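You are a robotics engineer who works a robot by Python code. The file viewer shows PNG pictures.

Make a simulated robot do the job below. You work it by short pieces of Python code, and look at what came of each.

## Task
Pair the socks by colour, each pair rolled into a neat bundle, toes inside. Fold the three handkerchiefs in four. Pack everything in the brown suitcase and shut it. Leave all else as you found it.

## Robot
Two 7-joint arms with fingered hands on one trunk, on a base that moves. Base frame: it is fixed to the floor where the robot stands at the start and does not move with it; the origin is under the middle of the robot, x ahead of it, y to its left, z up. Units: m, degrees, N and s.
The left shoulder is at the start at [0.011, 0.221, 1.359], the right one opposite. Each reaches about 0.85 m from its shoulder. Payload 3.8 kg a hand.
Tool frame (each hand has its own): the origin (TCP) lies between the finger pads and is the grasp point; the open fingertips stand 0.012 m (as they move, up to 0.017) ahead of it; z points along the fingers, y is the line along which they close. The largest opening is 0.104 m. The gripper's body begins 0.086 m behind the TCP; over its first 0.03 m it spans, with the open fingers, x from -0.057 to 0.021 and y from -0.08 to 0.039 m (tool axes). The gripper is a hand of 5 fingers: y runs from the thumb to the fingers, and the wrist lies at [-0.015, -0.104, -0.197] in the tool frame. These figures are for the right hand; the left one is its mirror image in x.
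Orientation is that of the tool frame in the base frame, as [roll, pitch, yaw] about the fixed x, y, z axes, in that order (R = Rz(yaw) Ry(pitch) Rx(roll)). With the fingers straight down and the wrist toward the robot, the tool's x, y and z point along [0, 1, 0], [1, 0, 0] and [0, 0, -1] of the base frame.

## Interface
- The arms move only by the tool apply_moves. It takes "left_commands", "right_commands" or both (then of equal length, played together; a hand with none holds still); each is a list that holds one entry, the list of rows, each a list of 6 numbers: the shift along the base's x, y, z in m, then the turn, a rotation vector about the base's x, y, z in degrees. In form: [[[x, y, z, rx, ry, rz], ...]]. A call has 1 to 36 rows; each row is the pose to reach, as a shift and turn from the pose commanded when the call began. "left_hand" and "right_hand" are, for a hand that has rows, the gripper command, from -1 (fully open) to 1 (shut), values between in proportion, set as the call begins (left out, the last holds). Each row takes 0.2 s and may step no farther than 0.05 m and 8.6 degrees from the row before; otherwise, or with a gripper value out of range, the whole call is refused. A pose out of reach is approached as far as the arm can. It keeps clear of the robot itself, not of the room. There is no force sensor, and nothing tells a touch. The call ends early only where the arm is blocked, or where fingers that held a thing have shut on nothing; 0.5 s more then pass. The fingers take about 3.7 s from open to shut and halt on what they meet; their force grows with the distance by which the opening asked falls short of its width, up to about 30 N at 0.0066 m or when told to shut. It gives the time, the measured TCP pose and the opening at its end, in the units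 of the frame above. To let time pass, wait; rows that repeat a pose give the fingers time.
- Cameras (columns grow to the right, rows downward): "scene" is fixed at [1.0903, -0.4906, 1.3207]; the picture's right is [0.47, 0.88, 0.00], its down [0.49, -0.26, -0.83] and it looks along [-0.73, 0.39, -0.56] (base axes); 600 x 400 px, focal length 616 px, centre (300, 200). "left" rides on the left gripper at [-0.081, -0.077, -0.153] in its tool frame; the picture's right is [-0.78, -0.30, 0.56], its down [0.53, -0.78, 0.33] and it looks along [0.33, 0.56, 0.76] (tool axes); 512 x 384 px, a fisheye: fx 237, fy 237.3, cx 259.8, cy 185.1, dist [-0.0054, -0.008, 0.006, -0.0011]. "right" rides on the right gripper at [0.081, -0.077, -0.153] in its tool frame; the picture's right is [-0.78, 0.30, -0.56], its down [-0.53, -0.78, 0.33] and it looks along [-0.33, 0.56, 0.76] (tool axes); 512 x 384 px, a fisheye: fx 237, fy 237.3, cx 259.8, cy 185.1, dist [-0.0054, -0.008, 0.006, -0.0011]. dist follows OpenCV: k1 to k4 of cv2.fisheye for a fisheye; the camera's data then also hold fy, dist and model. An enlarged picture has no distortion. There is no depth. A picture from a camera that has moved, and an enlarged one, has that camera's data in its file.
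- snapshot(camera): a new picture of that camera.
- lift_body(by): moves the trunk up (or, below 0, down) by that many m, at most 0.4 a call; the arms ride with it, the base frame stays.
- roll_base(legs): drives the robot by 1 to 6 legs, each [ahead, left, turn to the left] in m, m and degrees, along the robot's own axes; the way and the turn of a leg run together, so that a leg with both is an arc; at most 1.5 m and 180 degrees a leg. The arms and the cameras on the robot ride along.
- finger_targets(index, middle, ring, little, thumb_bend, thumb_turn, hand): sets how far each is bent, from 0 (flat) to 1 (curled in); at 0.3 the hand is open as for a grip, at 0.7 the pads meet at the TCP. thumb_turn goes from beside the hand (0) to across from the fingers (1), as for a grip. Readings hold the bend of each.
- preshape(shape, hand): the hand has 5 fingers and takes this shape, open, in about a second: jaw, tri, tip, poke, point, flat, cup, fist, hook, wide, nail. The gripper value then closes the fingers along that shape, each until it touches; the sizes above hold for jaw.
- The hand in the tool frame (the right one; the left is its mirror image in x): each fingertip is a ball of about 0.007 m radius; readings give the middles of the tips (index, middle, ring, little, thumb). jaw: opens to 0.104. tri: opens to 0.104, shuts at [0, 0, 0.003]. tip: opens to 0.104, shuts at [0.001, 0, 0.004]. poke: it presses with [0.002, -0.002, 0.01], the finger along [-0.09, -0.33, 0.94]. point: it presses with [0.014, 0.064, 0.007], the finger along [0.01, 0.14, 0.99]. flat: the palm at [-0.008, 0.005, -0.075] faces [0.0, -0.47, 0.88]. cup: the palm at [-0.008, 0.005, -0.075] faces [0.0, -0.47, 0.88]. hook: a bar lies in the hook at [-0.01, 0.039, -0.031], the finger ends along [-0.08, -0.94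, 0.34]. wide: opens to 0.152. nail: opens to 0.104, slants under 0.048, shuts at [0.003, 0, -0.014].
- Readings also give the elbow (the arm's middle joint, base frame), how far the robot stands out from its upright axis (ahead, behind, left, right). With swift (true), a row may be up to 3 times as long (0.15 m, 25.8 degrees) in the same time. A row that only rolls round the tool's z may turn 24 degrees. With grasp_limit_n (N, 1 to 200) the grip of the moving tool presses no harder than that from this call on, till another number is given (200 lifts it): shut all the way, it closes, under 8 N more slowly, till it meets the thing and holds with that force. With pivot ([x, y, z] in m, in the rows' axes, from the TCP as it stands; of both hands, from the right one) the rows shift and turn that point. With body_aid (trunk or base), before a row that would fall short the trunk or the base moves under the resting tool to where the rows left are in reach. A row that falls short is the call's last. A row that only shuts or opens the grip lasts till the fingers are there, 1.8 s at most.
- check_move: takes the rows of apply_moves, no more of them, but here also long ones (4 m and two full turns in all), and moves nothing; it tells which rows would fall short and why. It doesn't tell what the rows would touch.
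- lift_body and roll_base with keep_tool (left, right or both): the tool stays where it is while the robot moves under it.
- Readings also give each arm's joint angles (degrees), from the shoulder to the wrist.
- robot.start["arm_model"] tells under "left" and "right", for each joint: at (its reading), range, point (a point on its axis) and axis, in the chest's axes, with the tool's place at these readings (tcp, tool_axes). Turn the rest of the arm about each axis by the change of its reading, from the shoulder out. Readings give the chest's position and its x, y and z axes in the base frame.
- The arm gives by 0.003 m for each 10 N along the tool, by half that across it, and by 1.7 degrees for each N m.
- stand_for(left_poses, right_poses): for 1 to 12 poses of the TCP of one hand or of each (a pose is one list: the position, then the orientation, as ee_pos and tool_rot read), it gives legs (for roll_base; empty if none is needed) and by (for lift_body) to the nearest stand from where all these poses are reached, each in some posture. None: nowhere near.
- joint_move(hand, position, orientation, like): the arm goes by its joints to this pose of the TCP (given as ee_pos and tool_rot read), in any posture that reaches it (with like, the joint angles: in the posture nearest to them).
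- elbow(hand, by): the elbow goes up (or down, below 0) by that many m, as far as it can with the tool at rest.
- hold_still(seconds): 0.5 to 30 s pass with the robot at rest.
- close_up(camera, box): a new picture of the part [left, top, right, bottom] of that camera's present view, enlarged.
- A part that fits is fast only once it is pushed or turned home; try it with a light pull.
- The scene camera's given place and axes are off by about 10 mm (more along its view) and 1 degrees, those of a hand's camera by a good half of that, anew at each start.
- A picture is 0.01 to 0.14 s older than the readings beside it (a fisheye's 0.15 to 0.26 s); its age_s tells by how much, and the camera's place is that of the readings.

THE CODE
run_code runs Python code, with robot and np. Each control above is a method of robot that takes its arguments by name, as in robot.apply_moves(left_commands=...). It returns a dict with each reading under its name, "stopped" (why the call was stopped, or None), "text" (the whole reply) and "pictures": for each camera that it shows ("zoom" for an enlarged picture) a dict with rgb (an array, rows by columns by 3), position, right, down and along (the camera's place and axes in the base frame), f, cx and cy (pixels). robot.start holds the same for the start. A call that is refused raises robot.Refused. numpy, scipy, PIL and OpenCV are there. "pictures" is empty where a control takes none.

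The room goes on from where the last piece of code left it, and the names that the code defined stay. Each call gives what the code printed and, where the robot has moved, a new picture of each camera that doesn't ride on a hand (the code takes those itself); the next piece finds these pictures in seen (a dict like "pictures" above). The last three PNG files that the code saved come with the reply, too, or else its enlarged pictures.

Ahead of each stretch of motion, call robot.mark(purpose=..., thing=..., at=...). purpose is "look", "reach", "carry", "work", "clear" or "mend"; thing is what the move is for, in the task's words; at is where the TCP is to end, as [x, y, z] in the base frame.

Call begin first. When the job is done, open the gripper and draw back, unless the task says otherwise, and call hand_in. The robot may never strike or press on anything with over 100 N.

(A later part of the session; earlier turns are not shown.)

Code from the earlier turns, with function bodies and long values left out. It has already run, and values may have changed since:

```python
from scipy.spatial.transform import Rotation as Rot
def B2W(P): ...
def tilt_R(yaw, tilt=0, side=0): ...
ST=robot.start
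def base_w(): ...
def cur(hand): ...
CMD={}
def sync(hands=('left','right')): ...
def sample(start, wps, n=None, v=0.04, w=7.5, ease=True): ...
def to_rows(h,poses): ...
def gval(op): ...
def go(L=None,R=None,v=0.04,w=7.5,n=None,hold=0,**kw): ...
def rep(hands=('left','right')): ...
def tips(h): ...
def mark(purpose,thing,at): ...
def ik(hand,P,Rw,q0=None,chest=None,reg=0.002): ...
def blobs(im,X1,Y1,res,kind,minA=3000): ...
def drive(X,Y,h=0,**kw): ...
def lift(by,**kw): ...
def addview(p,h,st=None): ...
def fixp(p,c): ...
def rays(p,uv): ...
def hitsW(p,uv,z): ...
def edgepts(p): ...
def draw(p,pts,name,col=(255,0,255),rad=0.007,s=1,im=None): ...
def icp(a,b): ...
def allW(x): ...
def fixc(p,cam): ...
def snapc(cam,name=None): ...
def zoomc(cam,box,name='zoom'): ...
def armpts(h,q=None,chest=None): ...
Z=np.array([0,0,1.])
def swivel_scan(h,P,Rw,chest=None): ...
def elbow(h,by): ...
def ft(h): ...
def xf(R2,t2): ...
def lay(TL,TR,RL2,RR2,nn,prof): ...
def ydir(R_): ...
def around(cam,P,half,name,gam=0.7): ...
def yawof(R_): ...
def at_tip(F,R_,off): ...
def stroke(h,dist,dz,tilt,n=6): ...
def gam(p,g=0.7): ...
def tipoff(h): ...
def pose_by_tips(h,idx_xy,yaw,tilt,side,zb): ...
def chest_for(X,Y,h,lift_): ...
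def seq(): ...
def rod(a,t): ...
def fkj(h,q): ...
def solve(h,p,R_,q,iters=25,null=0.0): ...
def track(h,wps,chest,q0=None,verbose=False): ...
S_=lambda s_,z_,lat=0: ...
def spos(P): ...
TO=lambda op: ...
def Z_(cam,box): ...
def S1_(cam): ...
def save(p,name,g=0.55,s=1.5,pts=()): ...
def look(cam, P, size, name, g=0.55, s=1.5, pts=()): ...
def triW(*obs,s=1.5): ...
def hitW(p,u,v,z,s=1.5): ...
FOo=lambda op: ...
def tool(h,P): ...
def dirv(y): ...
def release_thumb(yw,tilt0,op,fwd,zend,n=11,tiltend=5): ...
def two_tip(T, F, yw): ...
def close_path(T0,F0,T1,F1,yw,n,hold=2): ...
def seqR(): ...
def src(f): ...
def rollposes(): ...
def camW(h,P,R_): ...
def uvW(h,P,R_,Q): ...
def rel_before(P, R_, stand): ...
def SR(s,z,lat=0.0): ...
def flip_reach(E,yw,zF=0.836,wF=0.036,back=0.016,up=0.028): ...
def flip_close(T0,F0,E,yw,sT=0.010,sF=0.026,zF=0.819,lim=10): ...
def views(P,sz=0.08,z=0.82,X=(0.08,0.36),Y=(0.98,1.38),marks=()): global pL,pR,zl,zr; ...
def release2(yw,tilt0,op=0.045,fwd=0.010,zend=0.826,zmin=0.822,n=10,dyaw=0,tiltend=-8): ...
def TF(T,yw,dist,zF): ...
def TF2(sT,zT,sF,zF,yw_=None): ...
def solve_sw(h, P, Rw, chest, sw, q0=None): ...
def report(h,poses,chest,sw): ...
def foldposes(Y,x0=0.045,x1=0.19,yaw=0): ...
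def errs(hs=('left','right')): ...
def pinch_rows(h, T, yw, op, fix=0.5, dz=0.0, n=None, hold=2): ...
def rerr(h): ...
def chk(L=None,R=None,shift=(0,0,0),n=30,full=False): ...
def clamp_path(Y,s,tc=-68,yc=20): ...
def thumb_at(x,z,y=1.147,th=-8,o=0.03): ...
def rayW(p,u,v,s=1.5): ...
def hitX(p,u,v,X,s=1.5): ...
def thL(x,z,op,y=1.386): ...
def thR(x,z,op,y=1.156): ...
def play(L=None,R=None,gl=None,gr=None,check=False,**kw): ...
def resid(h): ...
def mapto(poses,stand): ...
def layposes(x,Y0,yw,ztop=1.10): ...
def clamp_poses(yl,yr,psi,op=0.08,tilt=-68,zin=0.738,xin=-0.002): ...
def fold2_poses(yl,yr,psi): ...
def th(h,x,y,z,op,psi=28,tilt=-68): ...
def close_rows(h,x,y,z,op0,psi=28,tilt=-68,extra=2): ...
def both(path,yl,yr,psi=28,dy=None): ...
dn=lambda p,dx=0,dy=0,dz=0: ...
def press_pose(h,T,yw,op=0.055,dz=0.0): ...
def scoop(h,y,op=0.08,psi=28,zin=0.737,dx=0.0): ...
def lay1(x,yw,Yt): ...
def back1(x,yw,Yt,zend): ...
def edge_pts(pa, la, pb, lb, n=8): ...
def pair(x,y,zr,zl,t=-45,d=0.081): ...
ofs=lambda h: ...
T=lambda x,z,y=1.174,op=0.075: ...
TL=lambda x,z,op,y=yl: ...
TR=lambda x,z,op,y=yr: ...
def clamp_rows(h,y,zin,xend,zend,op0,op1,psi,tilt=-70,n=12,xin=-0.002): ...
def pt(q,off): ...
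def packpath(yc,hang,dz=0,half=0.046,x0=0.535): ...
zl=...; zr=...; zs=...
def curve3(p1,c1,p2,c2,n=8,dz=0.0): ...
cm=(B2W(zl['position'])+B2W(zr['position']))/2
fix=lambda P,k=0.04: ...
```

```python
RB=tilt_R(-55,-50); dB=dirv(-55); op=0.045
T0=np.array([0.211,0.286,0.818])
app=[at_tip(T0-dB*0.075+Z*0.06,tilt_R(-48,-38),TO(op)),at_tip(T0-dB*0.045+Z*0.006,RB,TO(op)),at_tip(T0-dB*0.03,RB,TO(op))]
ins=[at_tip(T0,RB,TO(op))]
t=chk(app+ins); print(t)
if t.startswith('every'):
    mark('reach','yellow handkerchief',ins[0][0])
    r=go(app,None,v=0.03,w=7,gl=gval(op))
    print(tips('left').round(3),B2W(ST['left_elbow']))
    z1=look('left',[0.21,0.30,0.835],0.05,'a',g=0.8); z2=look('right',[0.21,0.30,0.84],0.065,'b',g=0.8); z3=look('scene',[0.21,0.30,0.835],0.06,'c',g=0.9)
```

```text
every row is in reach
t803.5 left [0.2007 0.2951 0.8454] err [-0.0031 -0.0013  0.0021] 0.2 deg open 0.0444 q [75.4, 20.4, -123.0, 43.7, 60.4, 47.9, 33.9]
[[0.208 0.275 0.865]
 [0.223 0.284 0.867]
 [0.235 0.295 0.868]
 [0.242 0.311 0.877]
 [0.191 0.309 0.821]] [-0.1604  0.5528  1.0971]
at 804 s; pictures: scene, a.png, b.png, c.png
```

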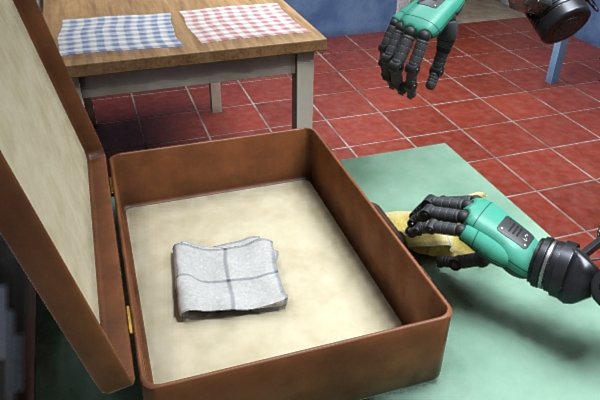

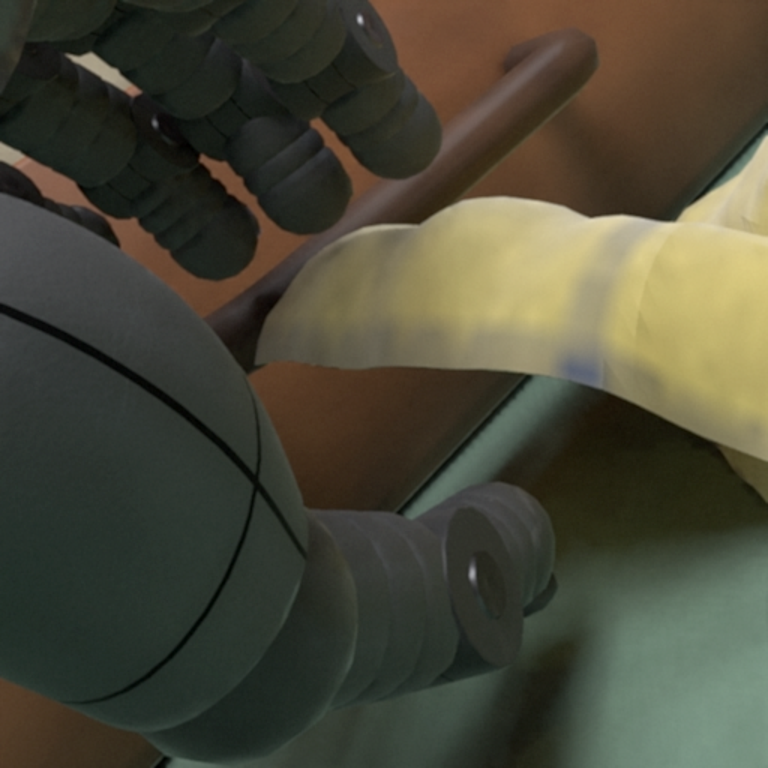

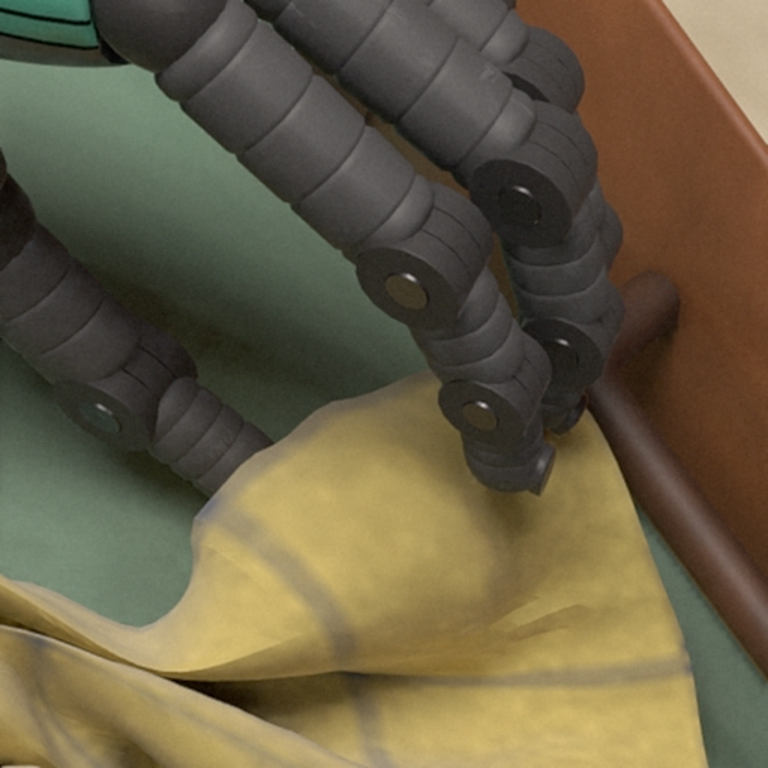

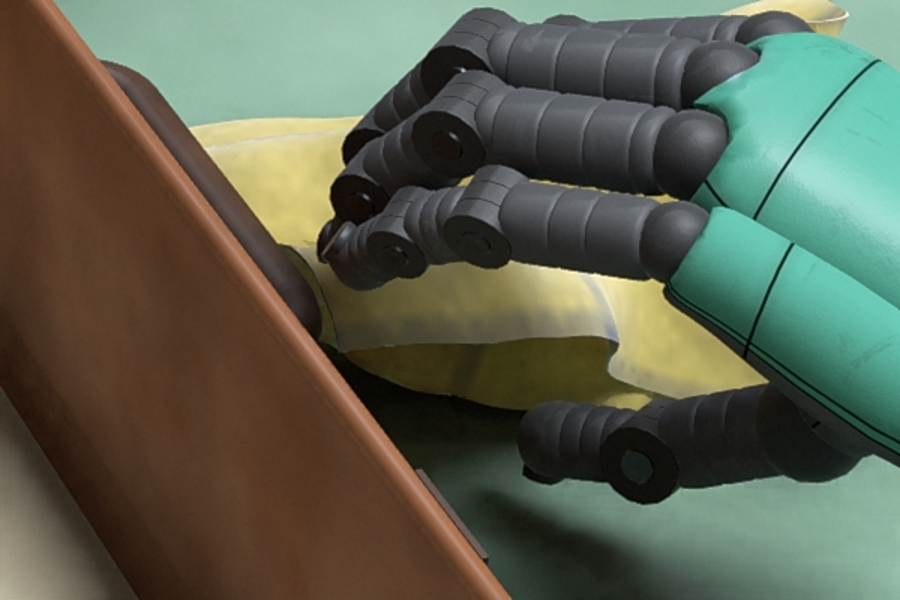

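```python
RB=tilt_R(-60,-50)
ins=[at_tip([0.214,0.286,0.820],RB,TO(op))]
r=go(ins,None,v=0.012)
p0=CMD['left'][0]; p1=np.array([0.216,0.284,0.851]); n=10
cl=[(p0+(p1-p0)*min(1,(i+1)/7),RB) for i in range(n)]
r=play(cl,None,gl=1,grasp_limit_n=12); ft('left')
z1=look('left',[0.215,0.285,0.85],0.05,'a',g=0.8)
up=[(np.array([0.20,0.30,0.90]),tilt_R(-55,-42)),(np.array([0.14,0.33,1.03]),tilt_R(-40,-32)),(np.array([0.10,0.34,1.19]),tilt_R(-25,-30))]
RR=[CMD['right'],(np.array([0.09,0.10,0.98]),tilt_R(32,-22)),(np.array([0.03,0.13,1.0]),tilt_R(40,-45))]
t=chk(up,RR); print(t)
if t.startswith('every'):
    mark('work','yellow handkerchief',up[-1][0])
    r=go(up,RR,v=0.025,w=6)
    print(B2W(ST['left_elbow']))
    z2=look('right',[0.10,0.33,1.0],0.22,'b',g=0.7); z3=look('left',[0.10,0.33,1.0],0.16,'c',g=0.7)
```

```text
t804.8 left [0.2167 0.2739 0.8471] err [-0.0059  0.0029  0.0018] 1.0 deg open 0.0444 q [68.0, 4.2, -125.9, 11.3, 52.2, 58.5, 52.3]
t807.2 left [0.2106 0.2869 0.8523] err [-0.0054  0.0029  0.0013] 1.0 deg open 0.0035 q [72.7, 14.5, -120.0, 30.2, 49.3, 53.0, 45.5]
left tips [[-0.0066, 0.0047, 0.0046], [0.0108, 0.0211, 0.0017], [0.0271, 0.0183, -0.0001], [0.0432, 0.0092, -0.0121], [0.0021, -0.0027, 0.0023]] [0.66, 0.61, 0.62, 0.7, 0.7, 1.0] z [0.853  0.8674 0.8664 0.867  0.8487]
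every row is in reach
t811.0 left [0.0936 0.3431 1.1914] err [-0.0064  0.0031  0.0014] 0.9 deg open 0.0029 q [94.8, 56.8, -71.9, 119.5, 53.2, -54.6, 48.5]
t811.0 right [0.0275 0.1294 1.0017] err [-0.0025 -0.0006  0.0017] 0.2 deg open 0.04 q [-2.4, 32.8, -2.3, 128.0, 64.5, -35.2, -26.7]
[-0.2396  0.7024  1.2158]
at 811 s; pictures: scene, a.png, b.png, c.png
```

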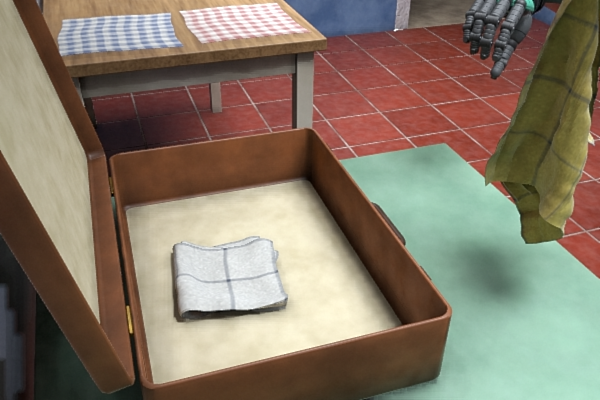

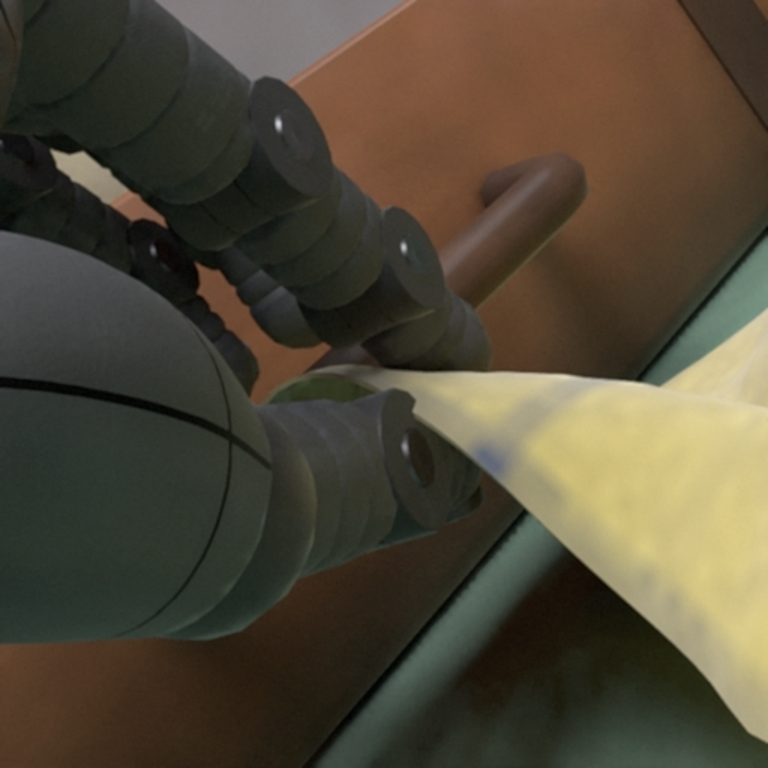

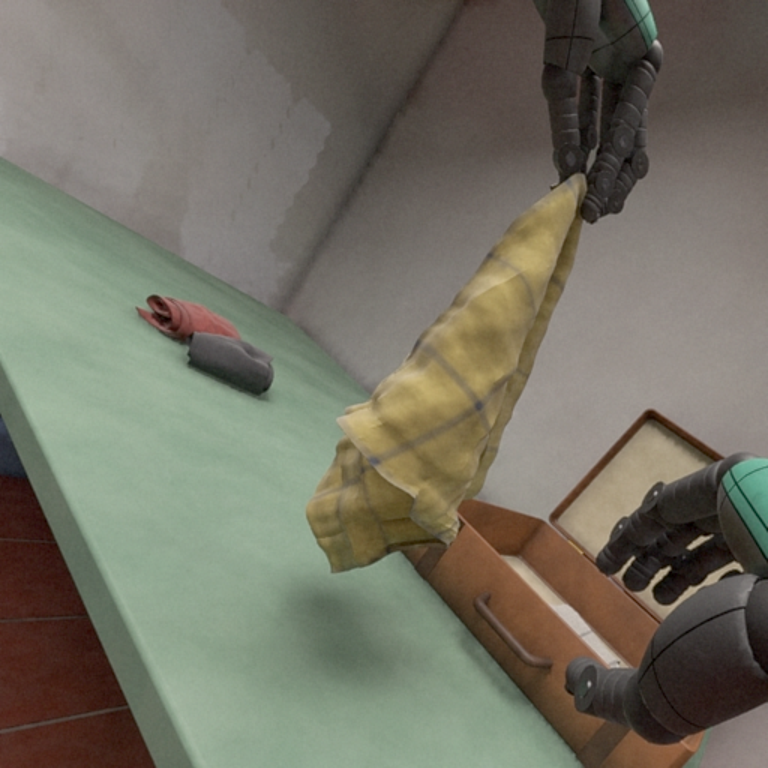

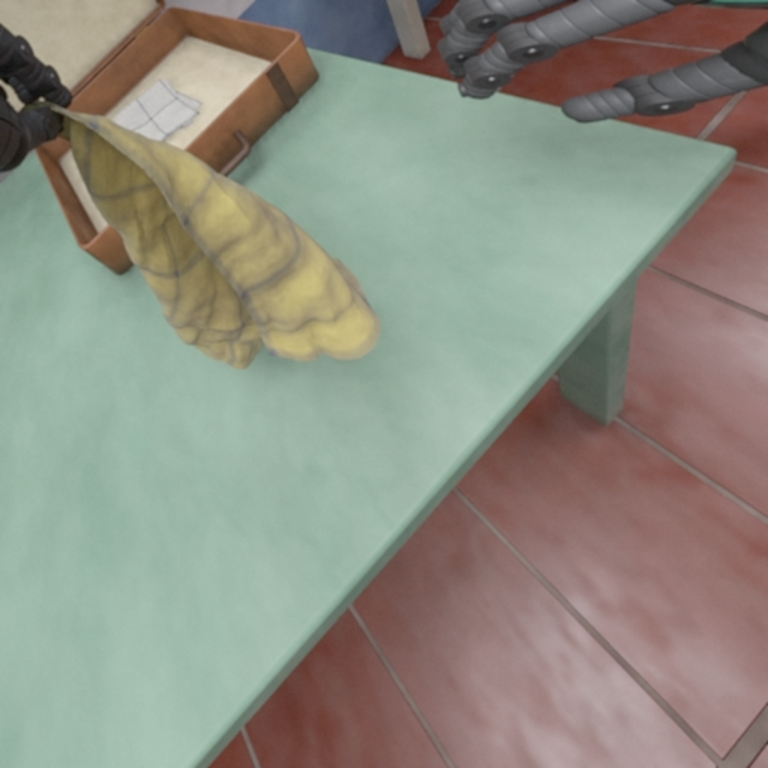

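```python
sync()
z1=look('left',[0.08,0.32,0.94],0.10,'a',g=0.7); z2=look('right',[0.08,0.32,0.94],0.10,'b',g=0.65); z3=look('scene',[0.09,0.32,0.96],0.12,'c',g=0.6)
print(B2W(z1['position']),B2W(z2['position']))
```

```text
[-0.0669  0.3295  1.2806] [-0.1521  0.087   1.0588]
at 815 s; pictures: a.png, b.png, c.png
```

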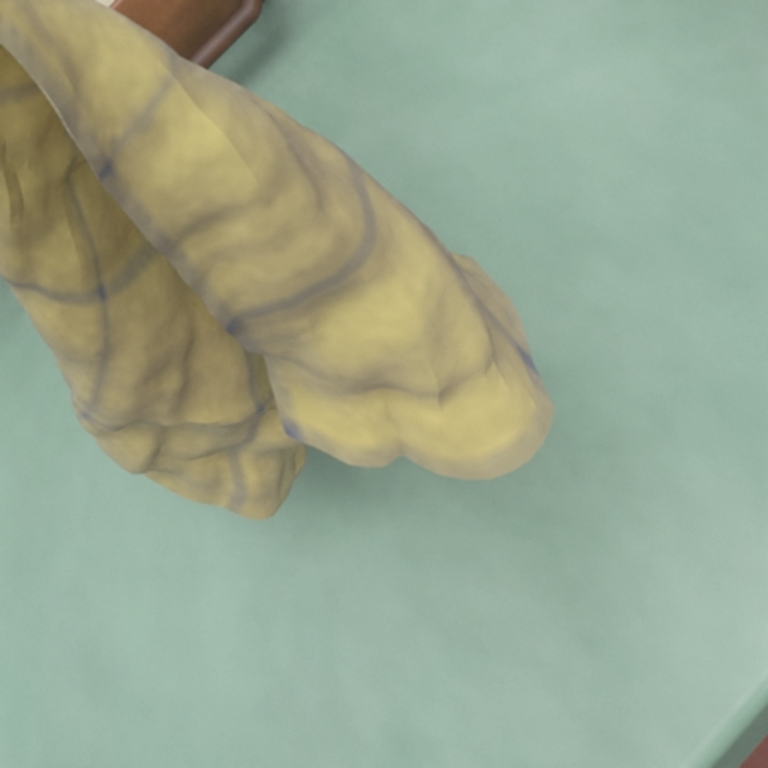

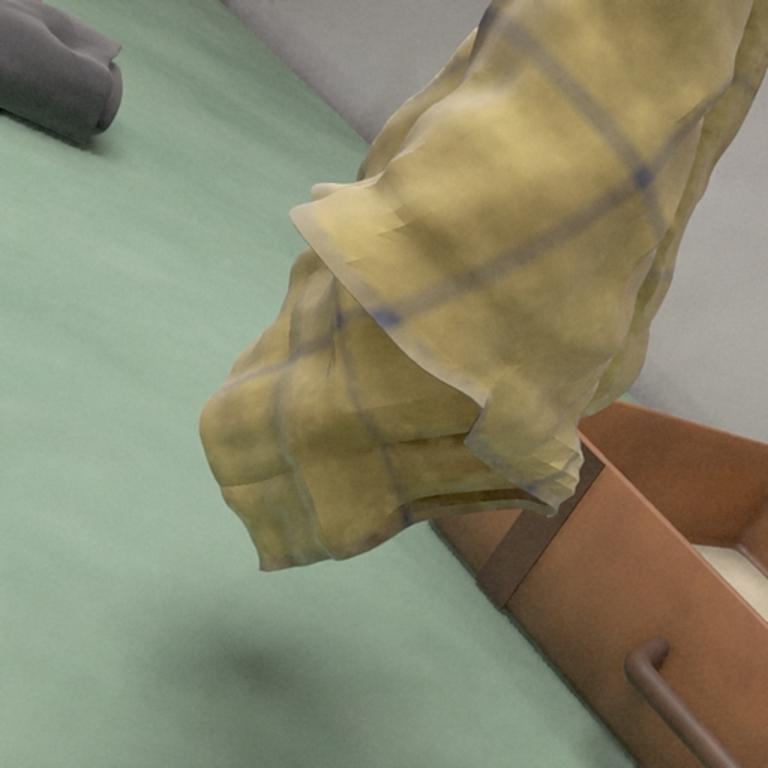

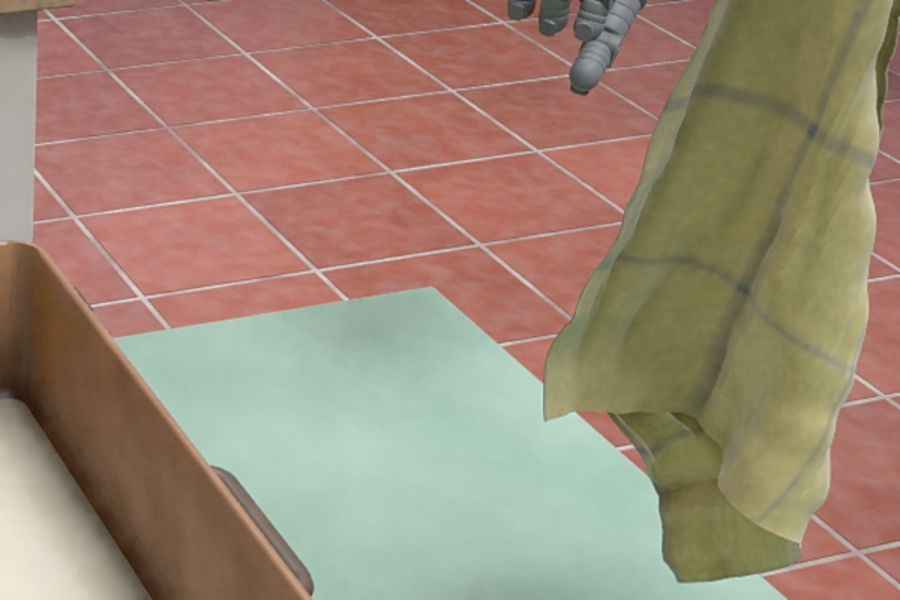

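```python
for nm,a,b in [('node DC .07',(530,365),(388,319)),('node .21',(235,327),(487,20)),('D?',(292,428),(315,188)),('rim',(490,478),(290,212)),('rim2',(400,458),(320,200)),('cross',(440,255),(643,178)),('C',(262,518),(205,420))]:
    print(nm,triW((z1,*a),(z2,*b)))
print(curve3(z1,[(292,428),(340,460),(380,466),(402,457),(450,475),(500,477),(540,448),(552,410),(530,365)],z2,[(345,185),(315,186),(312,195),(330,196),(290,212),(320,258),(355,295),(388,319)],9))
print(tips('left').round(3))
```

```text
node DC .07 (array([0.0261, 0.2889, 0.975 ]), array([0.0024, 0.0024]))
node .21 (array([0.0468, 0.3385, 1.0417]), array([0.0017, 0.0017]))
D? (array([0.0455, 0.3505, 0.9799]), array([0.0025, 0.0025]))
rim (array([0.0154, 0.3189, 0.9814]), array([0.0015, 0.0015]))
rim2 (array([0.029 , 0.3316, 0.9827]), array([0.0019, 0.0019]))
cross (array([0.0417, 0.28  , 1.0312]), array([0.0145, 0.0145]))
C (array([0.0751, 0.3845, 0.8844]), array([0.002, 0.002]))
[[ 0.0466  0.349   0.9832  0.      2.    ]
 [ 0.04    0.3461  0.976   0.     26.    ]
 [ 0.0328  0.3394  0.9742  0.     33.    ]
 [ 0.0261  0.3304  0.9783  0.     31.    ]
 [ 0.0197  0.3243  0.9797  0.0022 32.    ]
 [ 0.0138  0.3163  0.9823  0.0026 32.    ]
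 [ 0.011   0.3061  0.9836  0.     37.    ]
 [ 0.0155  0.2958  0.9797  0.0002 55.    ]
 [ 0.0236  0.2905  0.9766  0.0002 71.    ]]
[[0.1   0.335 1.191]
 [0.114 0.347 1.199]
 [0.112 0.365 1.196]
 [0.114 0.381 1.207]
 [0.093 0.346 1.188]]
at 815 s; pictures: none, as the robot has not moved
```

```python
def shake_R(az,pitch=0,roll=0):
    z=Rot.from_euler('z',az,degrees=True).as_matrix()@Rot.from_euler('y',pitch,degrees=True).as_matrix()@Rot.from_euler('x',roll,degrees=True).as_matrix()
    return z@np.array([[0,0,1],[0,-1,0],[1,0,0.]]).T
b=base_w(); out=[]
for lf in (-0.152,0.0):
  ch=chest_for(b[0],b[1],b[2],lf); dzl=lf+0.152
  for X in (-0.02,0.05):
    for Y in (0.30,0.38):
      for tl in (-25,-10,10):
        P=np.array([X,Y,1.19])
        L=[dn(CMD['left'],0,0,dzl),((CMD['left'][0]+P)/2+Z*dzl/2,tilt_R(30,(tl-30)/2)),(P,tilt_R(88,tl))]
        Dp=P+np.array([0.025,-0.05,-0.19])
        R=[dn(CMD['right'],0,0,dzl),(Dp+[-0.07,-0.03,0],shake_R(5)),(Dp,shake_R(5))]
        print(lf,X,Y,tl,[tuple(float(v) for v in track(h,x,ch)) for h,x in (('left',L),('right',R))])
```

```text
-0.152 -0.02 0.3 -25 [(0.0191, 0.0, 1.21), (0.0, 9.7, 0.92)]
-0.152 -0.02 0.3 -10 [(0.0, 1.5, 1.21), (0.0, 9.7, 0.92)]
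-0.152 -0.02 0.3 10 [(0.0, 9.1, 1.21), (0.0, 9.7, 0.92)]
-0.152 -0.02 0.38 -25 [(0.0, 0.4, 1.21), (0.0, 6.2, 0.92)]
-0.152 -0.02 0.38 -10 [(0.0, 3.7, 1.21), (0.0, 6.2, 0.92)]
-0.152 -0.02 0.38 10 [(0.0, 8.2, 1.21), (0.0, 6.2, 0.92)]
-0.152 0.05 0.3 -25 [(0.0427, 0.0, 1.21), (0.0, 9.1, 0.92)]
-0.152 0.05 0.3 -10 [(0.008, 0.0, 1.21), (0.0, 9.1, 0.92)]
-0.152 0.05 0.3 10 [(0.0, 6.6, 1.21), (0.0, 9.1, 0.92)]
-0.152 0.05 0.38 -25 [(0.0066, 0.0, 1.21), (0.0, 5.7, 0.92)]
-0.152 0.05 0.38 -10 [(0.0, 2.4, 1.21), (0.0, 5.7, 0.92)]
-0.152 0.05 0.38 10 [(0.0, 7.6, 1.21), (0.0, 5.7, 0.92)]
0.0 -0.02 0.3 -25 [(0.0, 0.8, 1.37), (0.0, 13.3, 1.07)]
0.0 -0.02 0.3 -10 [(0.0, 8.7, 1.37), (0.0, 13.3, 1.07)]
0.0 -0.02 0.3 10 [(0.0, 12.9, 1.37), (0.0, 13.3, 1.07)]
0.0 -0.02 0.38 -25 [(0.0, 3.0, 1.36), (0.0, 2.5, 1.07)]
0.0 -0.02 0.38 -10 [(0.0, 7.9, 1.37), (0.0, 2.5, 1.07)]
0.0 -0.02 0.38 10 [(0.0, 13.0, 1.37), (0.0, 2.5, 1.07)]
0.0 0.05 0.3 -25 [(0.0217, 0.0, 1.36), (0.0, 10.7, 1.07)]
0.0 0.05 0.3 -10 [(0.0, 5.1, 1.37), (0.0, 10.7, 1.07)]
0.0 0.05 0.3 10 [(0.0, 14.3, 1.37), (0.0, 10.7, 1.07)]
0.0 0.05 0.38 -25 [(0.0, 1.9, 1.36), (0.0693, 0.0, 1.07)]
0.0 0.05 0.38 -10 [(0.0, 8.4, 1.37), (0.0693, 0.0, 1.07)]
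0.0 0.05 0.38 10 [(0.0, 14.5, 1.37), (0.0693, 0.0, 1.07)]
at 815 s; pictures: none, as the robot has not moved
```

```python
P=np.array([0.05,0.33,1.19])
L=[((CMD['left'][0]+P)/2,tilt_R(25,-5)),(P,tilt_R(85,10))]
R=[(np.array([-0.01,0.14,1.0]),Rot.from_matrix([CMD['right'][1],shake_R(10)]).mean().as_matrix()),(np.array([-0.04,0.19,1.0]),shake_R(10))]
t=chk(L,R,n=30); print(t)
if t.startswith('every'):
    mark('work','yellow handkerchief',P)
    r=go(L,R,v=0.03,w=6,gr=gval(0.05))
    print(B2W(ST['left_elbow']),B2W(ST['right_elbow']))
    z1=look('left',[0.05,0.31,0.98],0.13,'a',g=0.7); z2=look('right',[0.05,0.31,1.02],0.16,'b',g=0.65); z3=look('scene',[0.05,0.32,0.96],0.13,'c',g=0.6)
```

```text
right hand would fall short: row 24 (row 24: the arm would meet the robot's body; short by 0.004 m and 4.0 degrees; another posture of the arm reaches the last pose; with body_aid the robot looks for a place from which the rows are in reach)
at 815 s; pictures: scene
```

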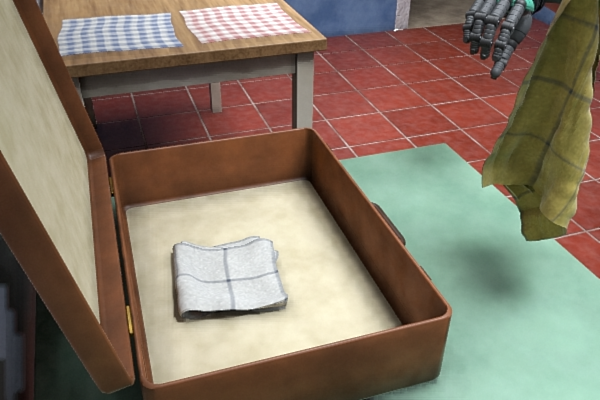

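```python
P=np.array([0.09,0.31,1.19])
L=[((CMD['left'][0]+P)/2,tilt_R(25,-2)),(P,tilt_R(85,16))]
R=[(np.array([0.03,0.14,1.0]),Rot.from_matrix([CMD['right'][1],shake_R(12)]).mean().as_matrix()),(np.array([0.02,0.18,1.0]),shake_R(12))]
print(chk(L+[L[-1]],R+[(np.array([0.12,0.26,1.0]),shake_R(5))],n=36))
t=chk(L,R,n=30); print(t)
if t.startswith('every'):
    mark('work','yellow handkerchief',P)
    r=go(L,R,v=0.03,w=6,gr=gval(0.05))
    print(B2W(ST['left_elbow']),B2W(ST['right_elbow']))
    z1=look('left',[0.09,0.29,0.98],0.13,'a',g=0.7); z2=look('right',[0.09,0.29,1.02],0.16,'b',g=0.65); z3=look('scene',[0.09,0.30,0.96],0.13,'c',g=0.6)
```

```text
every row is in reach
every row is in reach
t820.7 left [0.0923 0.3222 1.1907] err [0.0023 0.0122 0.0007] 44.7 deg open 0.0026 q [116.1, 20.5, -86.8, 82.0, 73.9, -107.8, 96.7]
t820.7 right [0.0287 0.1459 1.    ] err [ 0.0087 -0.0341  0.    ] 47.1 deg open 0.049 q [-19.6, -4.0, -10.4, 126.2, -62.1, -3.8, 104.1]
OFF -> sync left
OFF -> sync right
[-0.1576  0.5482  1.31  ] [-0.5117  0.0546  0.9289]
at 821 s; pictures: scene, a.png, b.png, c.png
```

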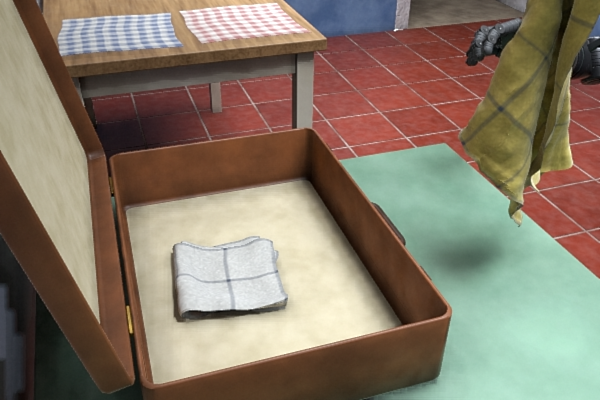

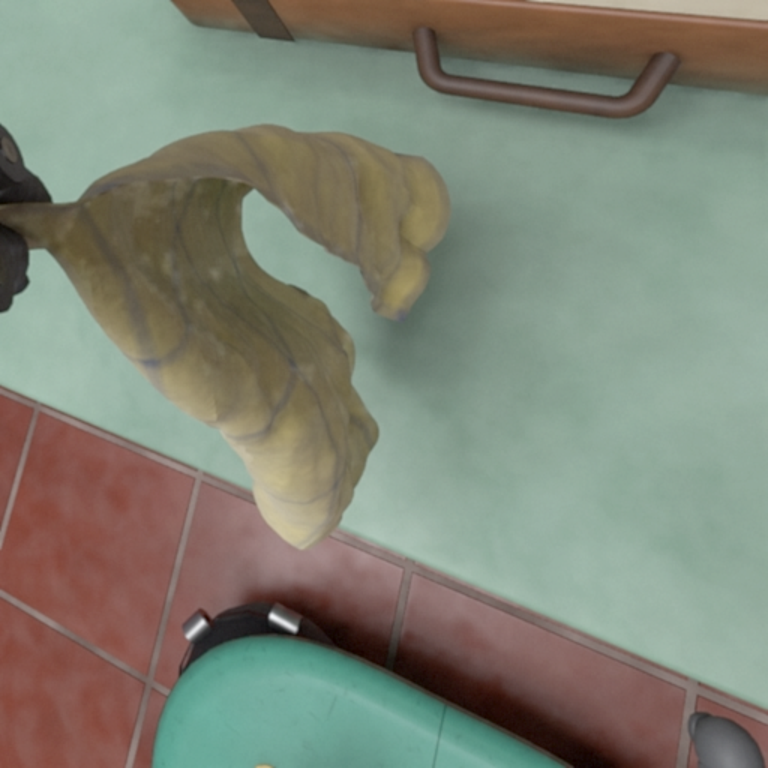

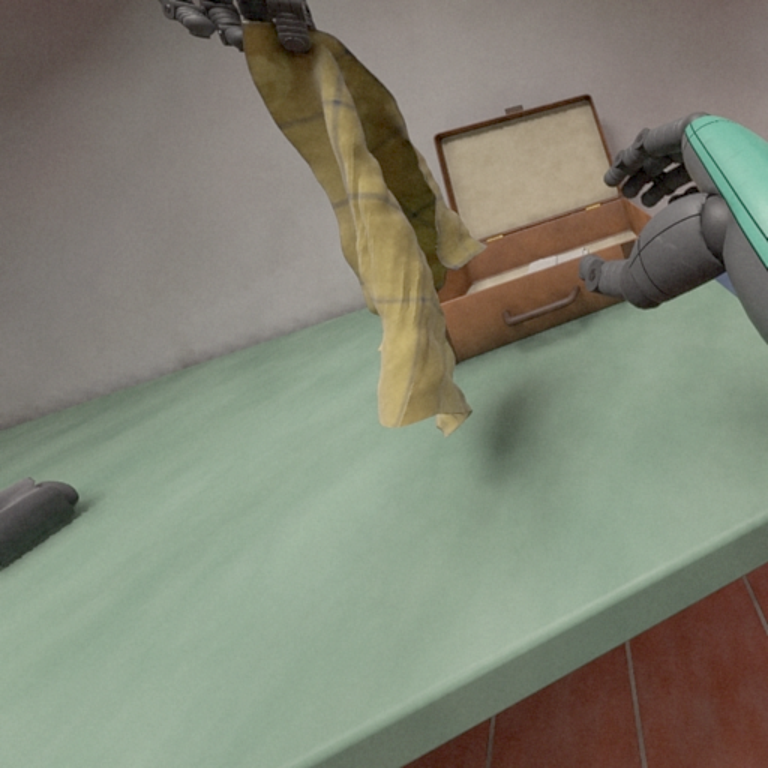

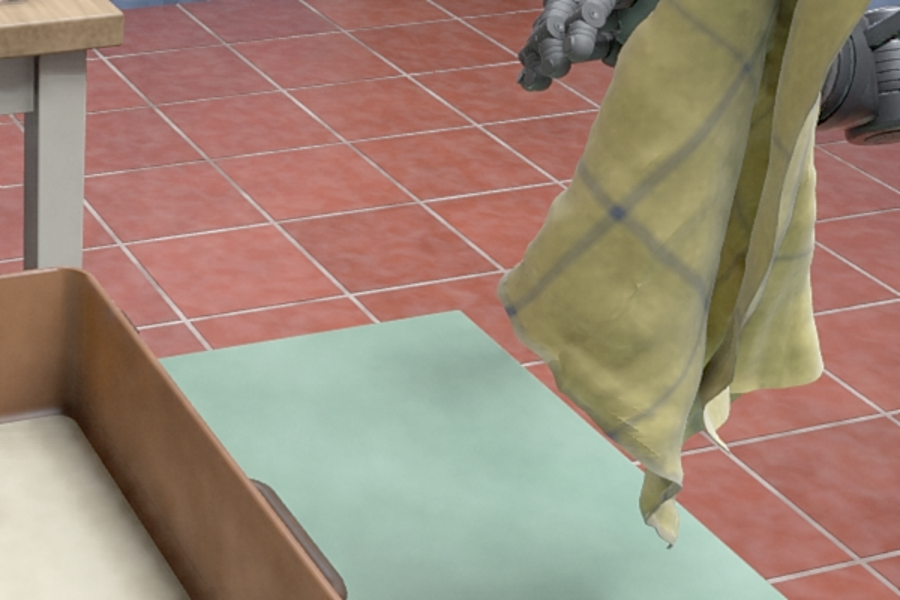

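```python
print(ST['text'].split('chest axes')[-1]); print(cur('left')[1].round(2),cur('right')[1].round(2))
z1=look('left',[0.115,0.25,0.985],0.06,'a',g=0.6); z2=look('right',[0.115,0.25,1.0],0.06,'b',g=0.55)
print(B2W(z1['position']),B2W(z2['position']))
```

```text
: [[-0.1476, -0.9855, -0.0833], [0.989, -0.1481, 0.0], [-0.0123, -0.0824, 0.9965]]
[[-0.67  0.74 -0.02]
 [ 0.74  0.67 -0.06]
 [-0.03 -0.06 -1.  ]] [[-0.18  0.54  0.82]
 [ 0.62 -0.59  0.52]
 [ 0.76  0.6  -0.23]]
[0.0914 0.2241 1.3446] [-0.1547  0.1626  1.0571]
at 822 s; pictures: a.png, b.png
```

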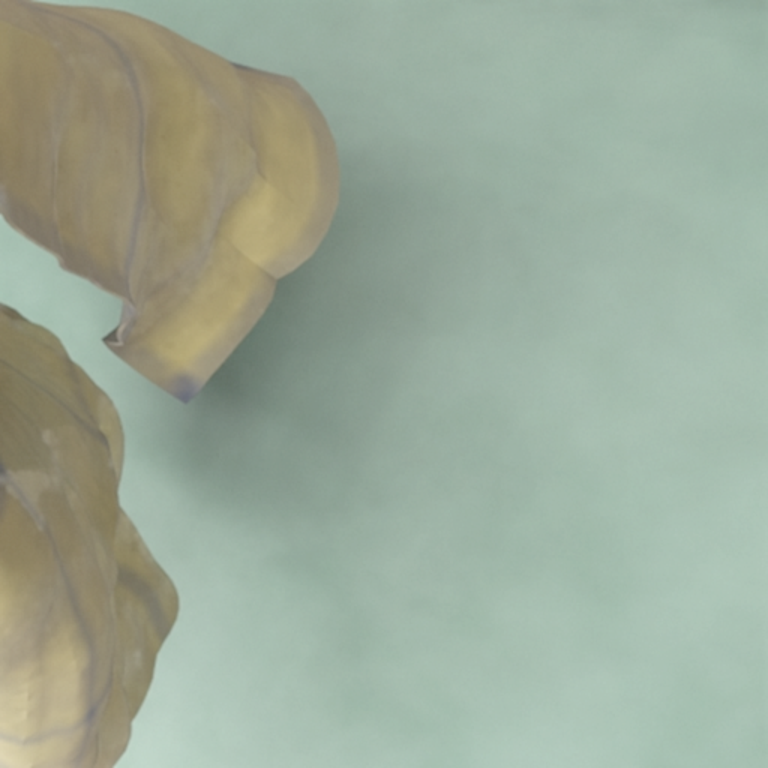

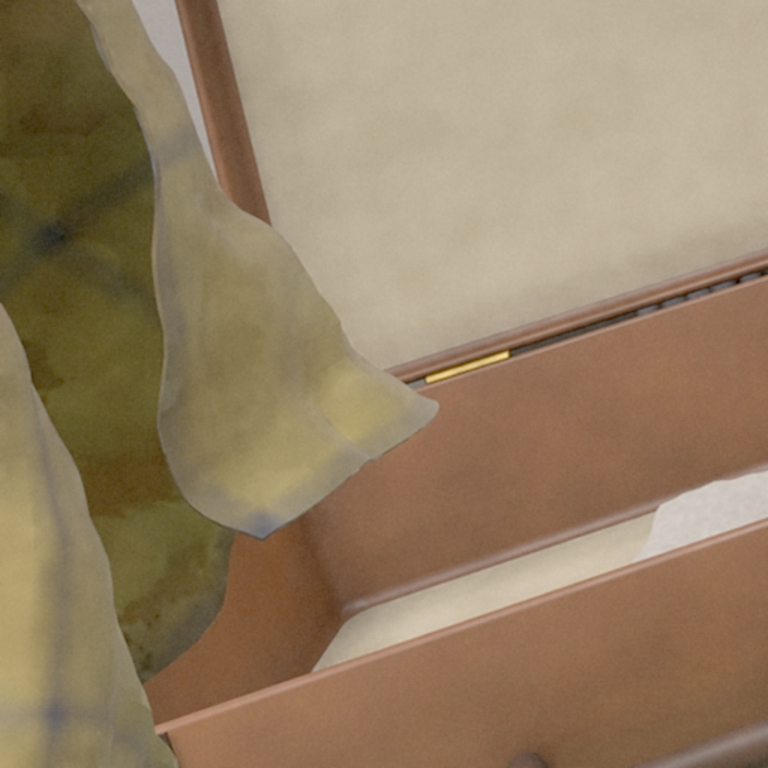

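```python
for nm,a,b in [('D',(187,401),(263,538)),('notch',(277,280),(370,460)),('rim',(338,190),(438,408)),('kink',(105,341),(160,420)),('node.21',(125,298),(155,170))]:
    print(nm,triW((z1,*a),(z2,*b)))
print(robot.check_move(right_commands=[[[0,0,0.001,0,0,0]]])['text'])
for az,pit,roll in [(0,0,0),(0,15,0),(-15,10,0),(-15,10,-20),(0,20,-25),(0,20,25),(-25,10,0)]:
    Rr=shake_R(az,pit,roll); G=np.array([0.13,0.275,0.995])
    print(az,pit,roll,chk(None,[(G-Rr[:,2]*0.06+[0,-0.02,0],Rr),(G,Rr)],n=20)[:170])
```

```text
D (array([0.1   , 0.2758, 0.9833]), array([0.0002, 0.0002]))
notch (array([0.1252, 0.2657, 0.9832]), array([0., 0.]))
rim (array([0.1436, 0.2585, 0.9838]), array([0.0006, 0.0006]))
kink (array([0.1056, 0.2871, 1.0056]), array([0.0004, 0.0004]))
node.21 (array([0.1114, 0.2781, 1.0443]), array([0.0008, 0.0008]))
every row is in reach
right fingertips at the last pose, as now bent (base frame): [[0.467, 0.135, 1.024], [0.456, 0.134, 1.011], [0.443, 0.136, 0.999], [0.428, 0.145, 0.991], [0.505, 0.164, 0.98]]
0 0 0 right hand would fall short: row 20 (row 20: the arm would meet the robot's body; short by 0.004 m and 0.0 degrees; the last pose is in reach with the trunk moved by -0.0
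0 15 0 every row is in reach
-15 10 0 right hand would fall short: row 20 (row 20: the arm would meet the robot's body; short by 0.016 m and 0.0 degrees; the last pose is in reach with the trunk moved by -0.0
-15 10 -20 every row is in reach
0 20 -25 every row is in reach
0 20 25 every row is in reach
-25 10 0 right hand would fall short: row 16, 17, 18, 19, 20 (row 16: the arm would meet the robot's body; short by 0.008 m and 4.0 degrees; no clear posture reaches the last pose
at 822 s; pictures: scene
```

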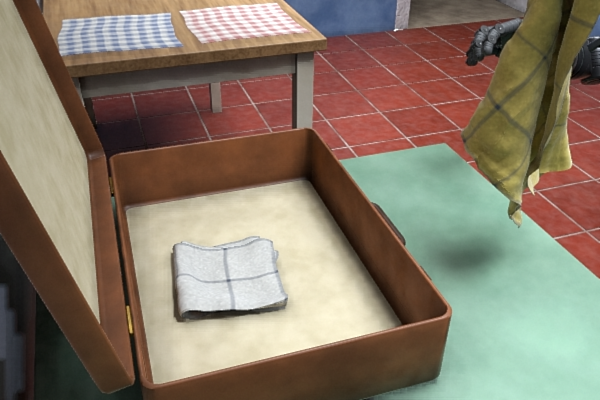

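```python
Rr=shake_R(12,15,-25); G=np.array([0.125,0.276,1.004])
R=[(G-Rr[:,2]*0.075+[0,-0.05,0],shake_R(20,15,-30)),(G-Rr[:,2]*0.05+[0,-0.004,0],Rr)]
t=chk(None,R+[(G,Rr)],n=20); print(t)
if t.startswith('every'):
    mark('reach','yellow handkerchief',G)
    r=go(None,R,v=0.02,w=5,gr=gval(0.042))
    print(tips('right').round(3))
    z1=look('left',[0.10,0.275,0.995],0.065,'a',g=0.6); z2=look('right',[0.11,0.275,1.0],0.05,'b',g=0.55)
```

```text
every row is in reach
t826.7 right [0.0775 0.2624 1.0167] err [-0.0002  0.0004 -0.0002] 0.3 deg open 0.042 q [34.3, 10.5, -65.7, 102.5, -60.4, -91.3, 137.3]
[[0.09  0.241 1.032]
 [0.088 0.233 1.017]
 [0.082 0.225 1.004]
 [0.069 0.213 0.995]
 [0.072 0.288 1.005]]
at 827 s; pictures: scene, a.png, b.png
```

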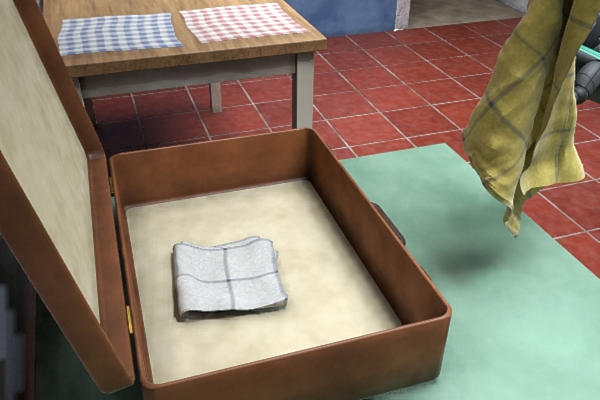

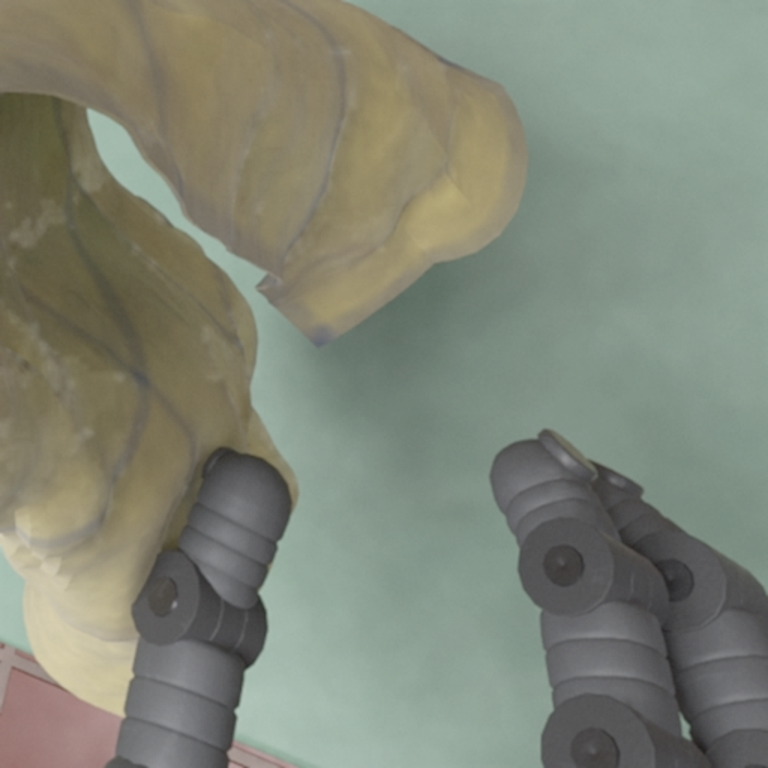

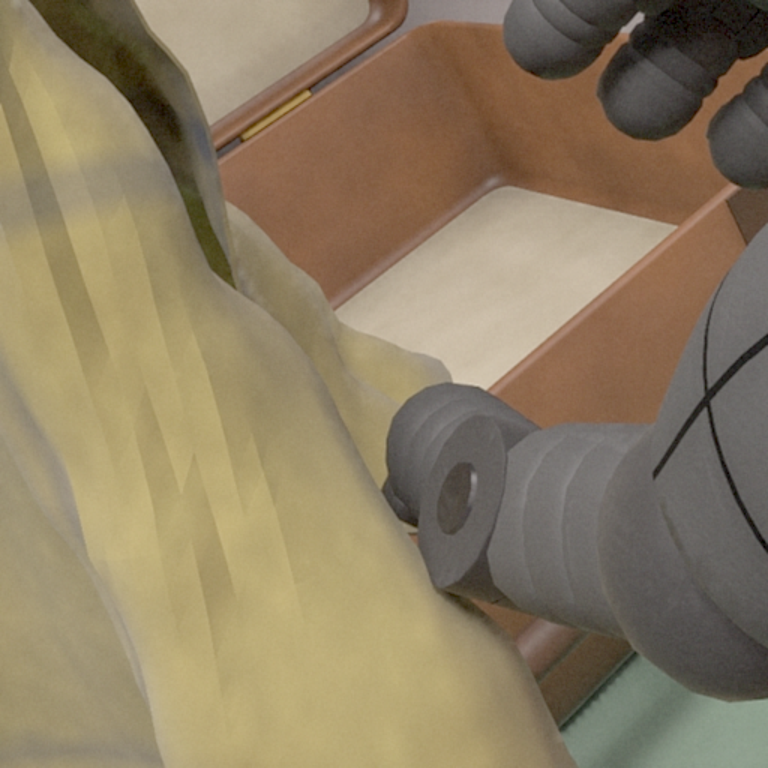

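```python
print('thumb',hitW(z1,245,495,1.005),'index',hitW(z1,540,485,1.032))
print('kink',hitW(z1,258,287,1.0056),'D',hitW(z1,321,346,0.983),'notch',hitW(z1,435,263,0.983),'rim',hitW(z1,527,160,0.984))
```

```text
thumb [0.07   0.2879 1.005 ] index [0.0878 0.2411 1.032 ]
kink [0.1073 0.2935 1.0056] D [0.1005 0.2844 0.983 ] notch [0.1218 0.2678 0.983 ] rim [0.145  0.2559 0.984 ]
at 827 s; pictures: none, as the robot has not moved
```

```python
op=0.042
R=[at_tip([0.095,0.306,1.001],shake_R(8,15,-25),TO(op)),at_tip([0.126,0.308,0.997],shake_R(3,15,-25),TO(op))]
t=chk(None,R,n=10); print(t)
if t.startswith('every'):
    r=go(None,R,v=0.012,w=5)
    print(tips('right').round(3))
    z1=look('left',[0.115,0.285,0.995],0.055,'a',g=0.6); z2=look('right',[0.125,0.285,1.0],0.045,'b',g=0.55); z3=look('scene',[0.12,0.29,0.99],0.07,'c',g=0.6)
```

```text
every row is in reach
t830.1 right [0.1276 0.2819 1.0091] err [-0.      0.0002 -0.0005] 0.5 deg open 0.042 q [41.5, -1.8, -64.5, 80.8, -60.7, -94.7, 142.6]
[[0.136 0.259 1.024]
 [0.134 0.252 1.01 ]
 [0.126 0.244 0.996]
 [0.112 0.234 0.987]
 [0.126 0.308 0.997]]
at 831 s; pictures: scene, a.png, b.png, c.png
```

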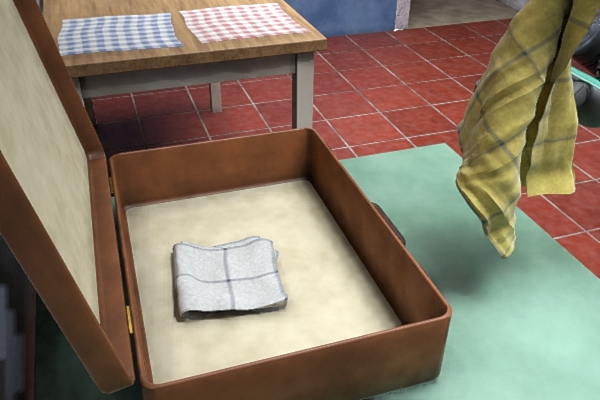

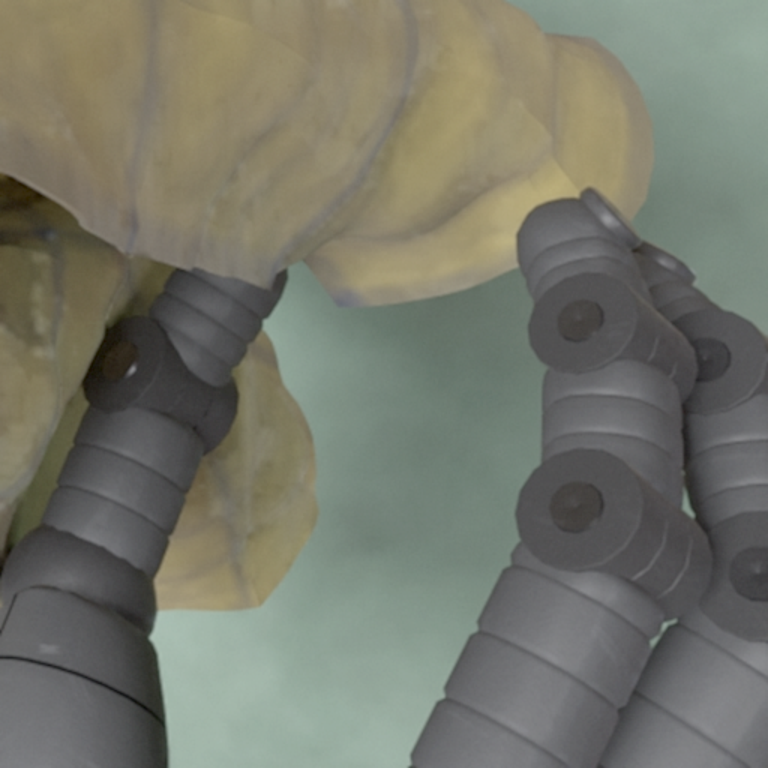

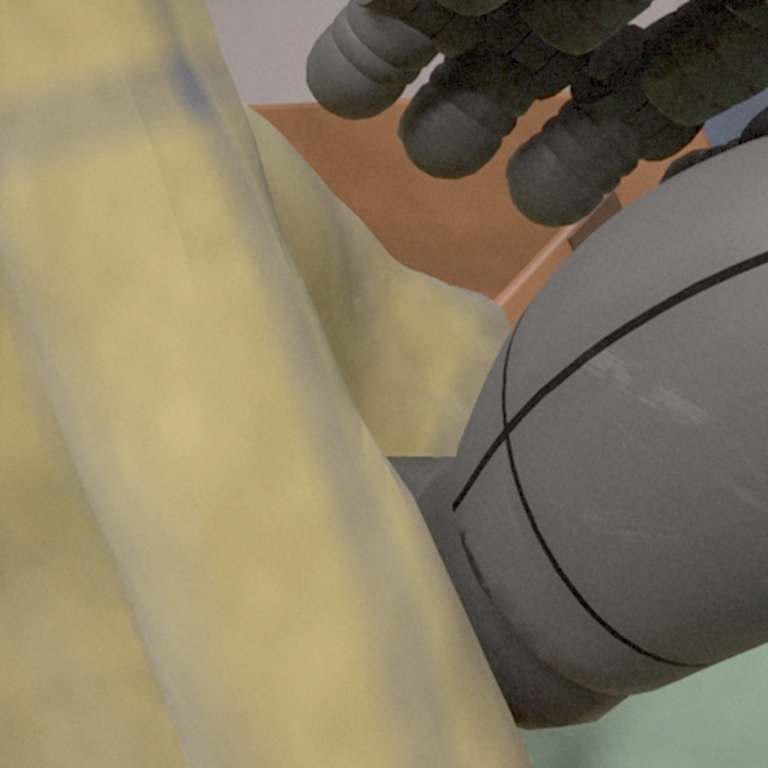

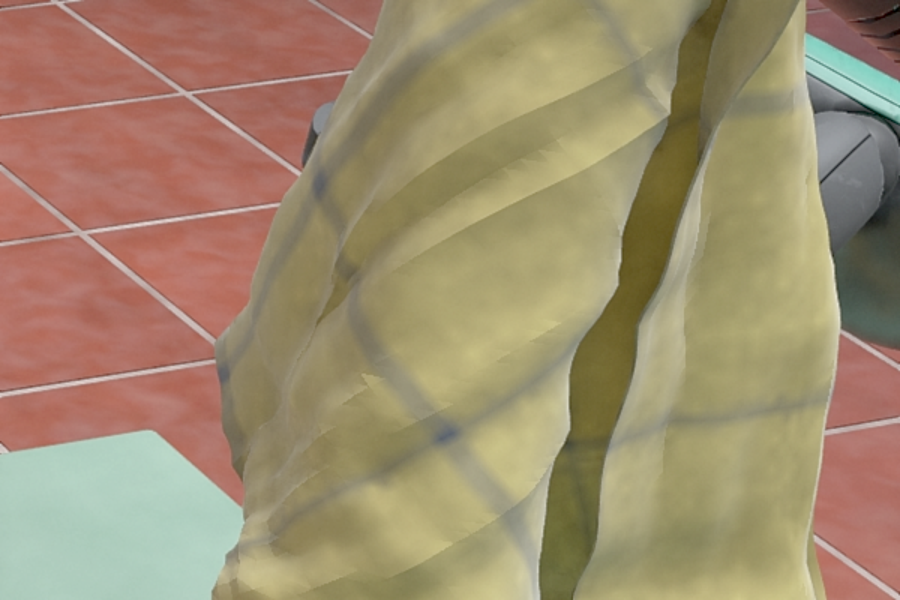

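```python
print('D',hitW(z1,342,305,0.983),'rim',hitW(z1,652,150,0.984))
R=[at_tip([0.131,0.320,0.999],shake_R(0,15,-25),TO(op)),at_tip([0.152,0.320,0.997],shake_R(-4,15,-25),TO(op))]
t=chk(None,R,n=8); print(t)
if t.startswith('every'):
    r=go(None,R,v=0.008,w=5)
    print(tips('right').round(3))
    z1=look('left',[0.135,0.295,0.995],0.055,'a',g=0.6); z2=look('right',[0.145,0.295,1.0],0.06,'b',g=0.55); z3=look('scene',[0.14,0.30,0.99],0.07,'c',g=0.6)
```

```text
D [0.124  0.2932 0.983 ] rim [0.1581 0.255  0.984 ]
every row is in reach
t833.5 right [0.1504 0.2938 1.0092] err [-0.0001  0.     -0.0004] 0.3 deg open 0.042 q [51.3, -9.4, -69.5, 64.0, -52.8, -101.7, 149.3]
[[0.156 0.27  1.024]
 [0.153 0.263 1.01 ]
 [0.144 0.256 0.997]
 [0.129 0.249 0.987]
 [0.152 0.32  0.997]]
at 834 s; pictures: scene, a.png, b.png, c.png
```

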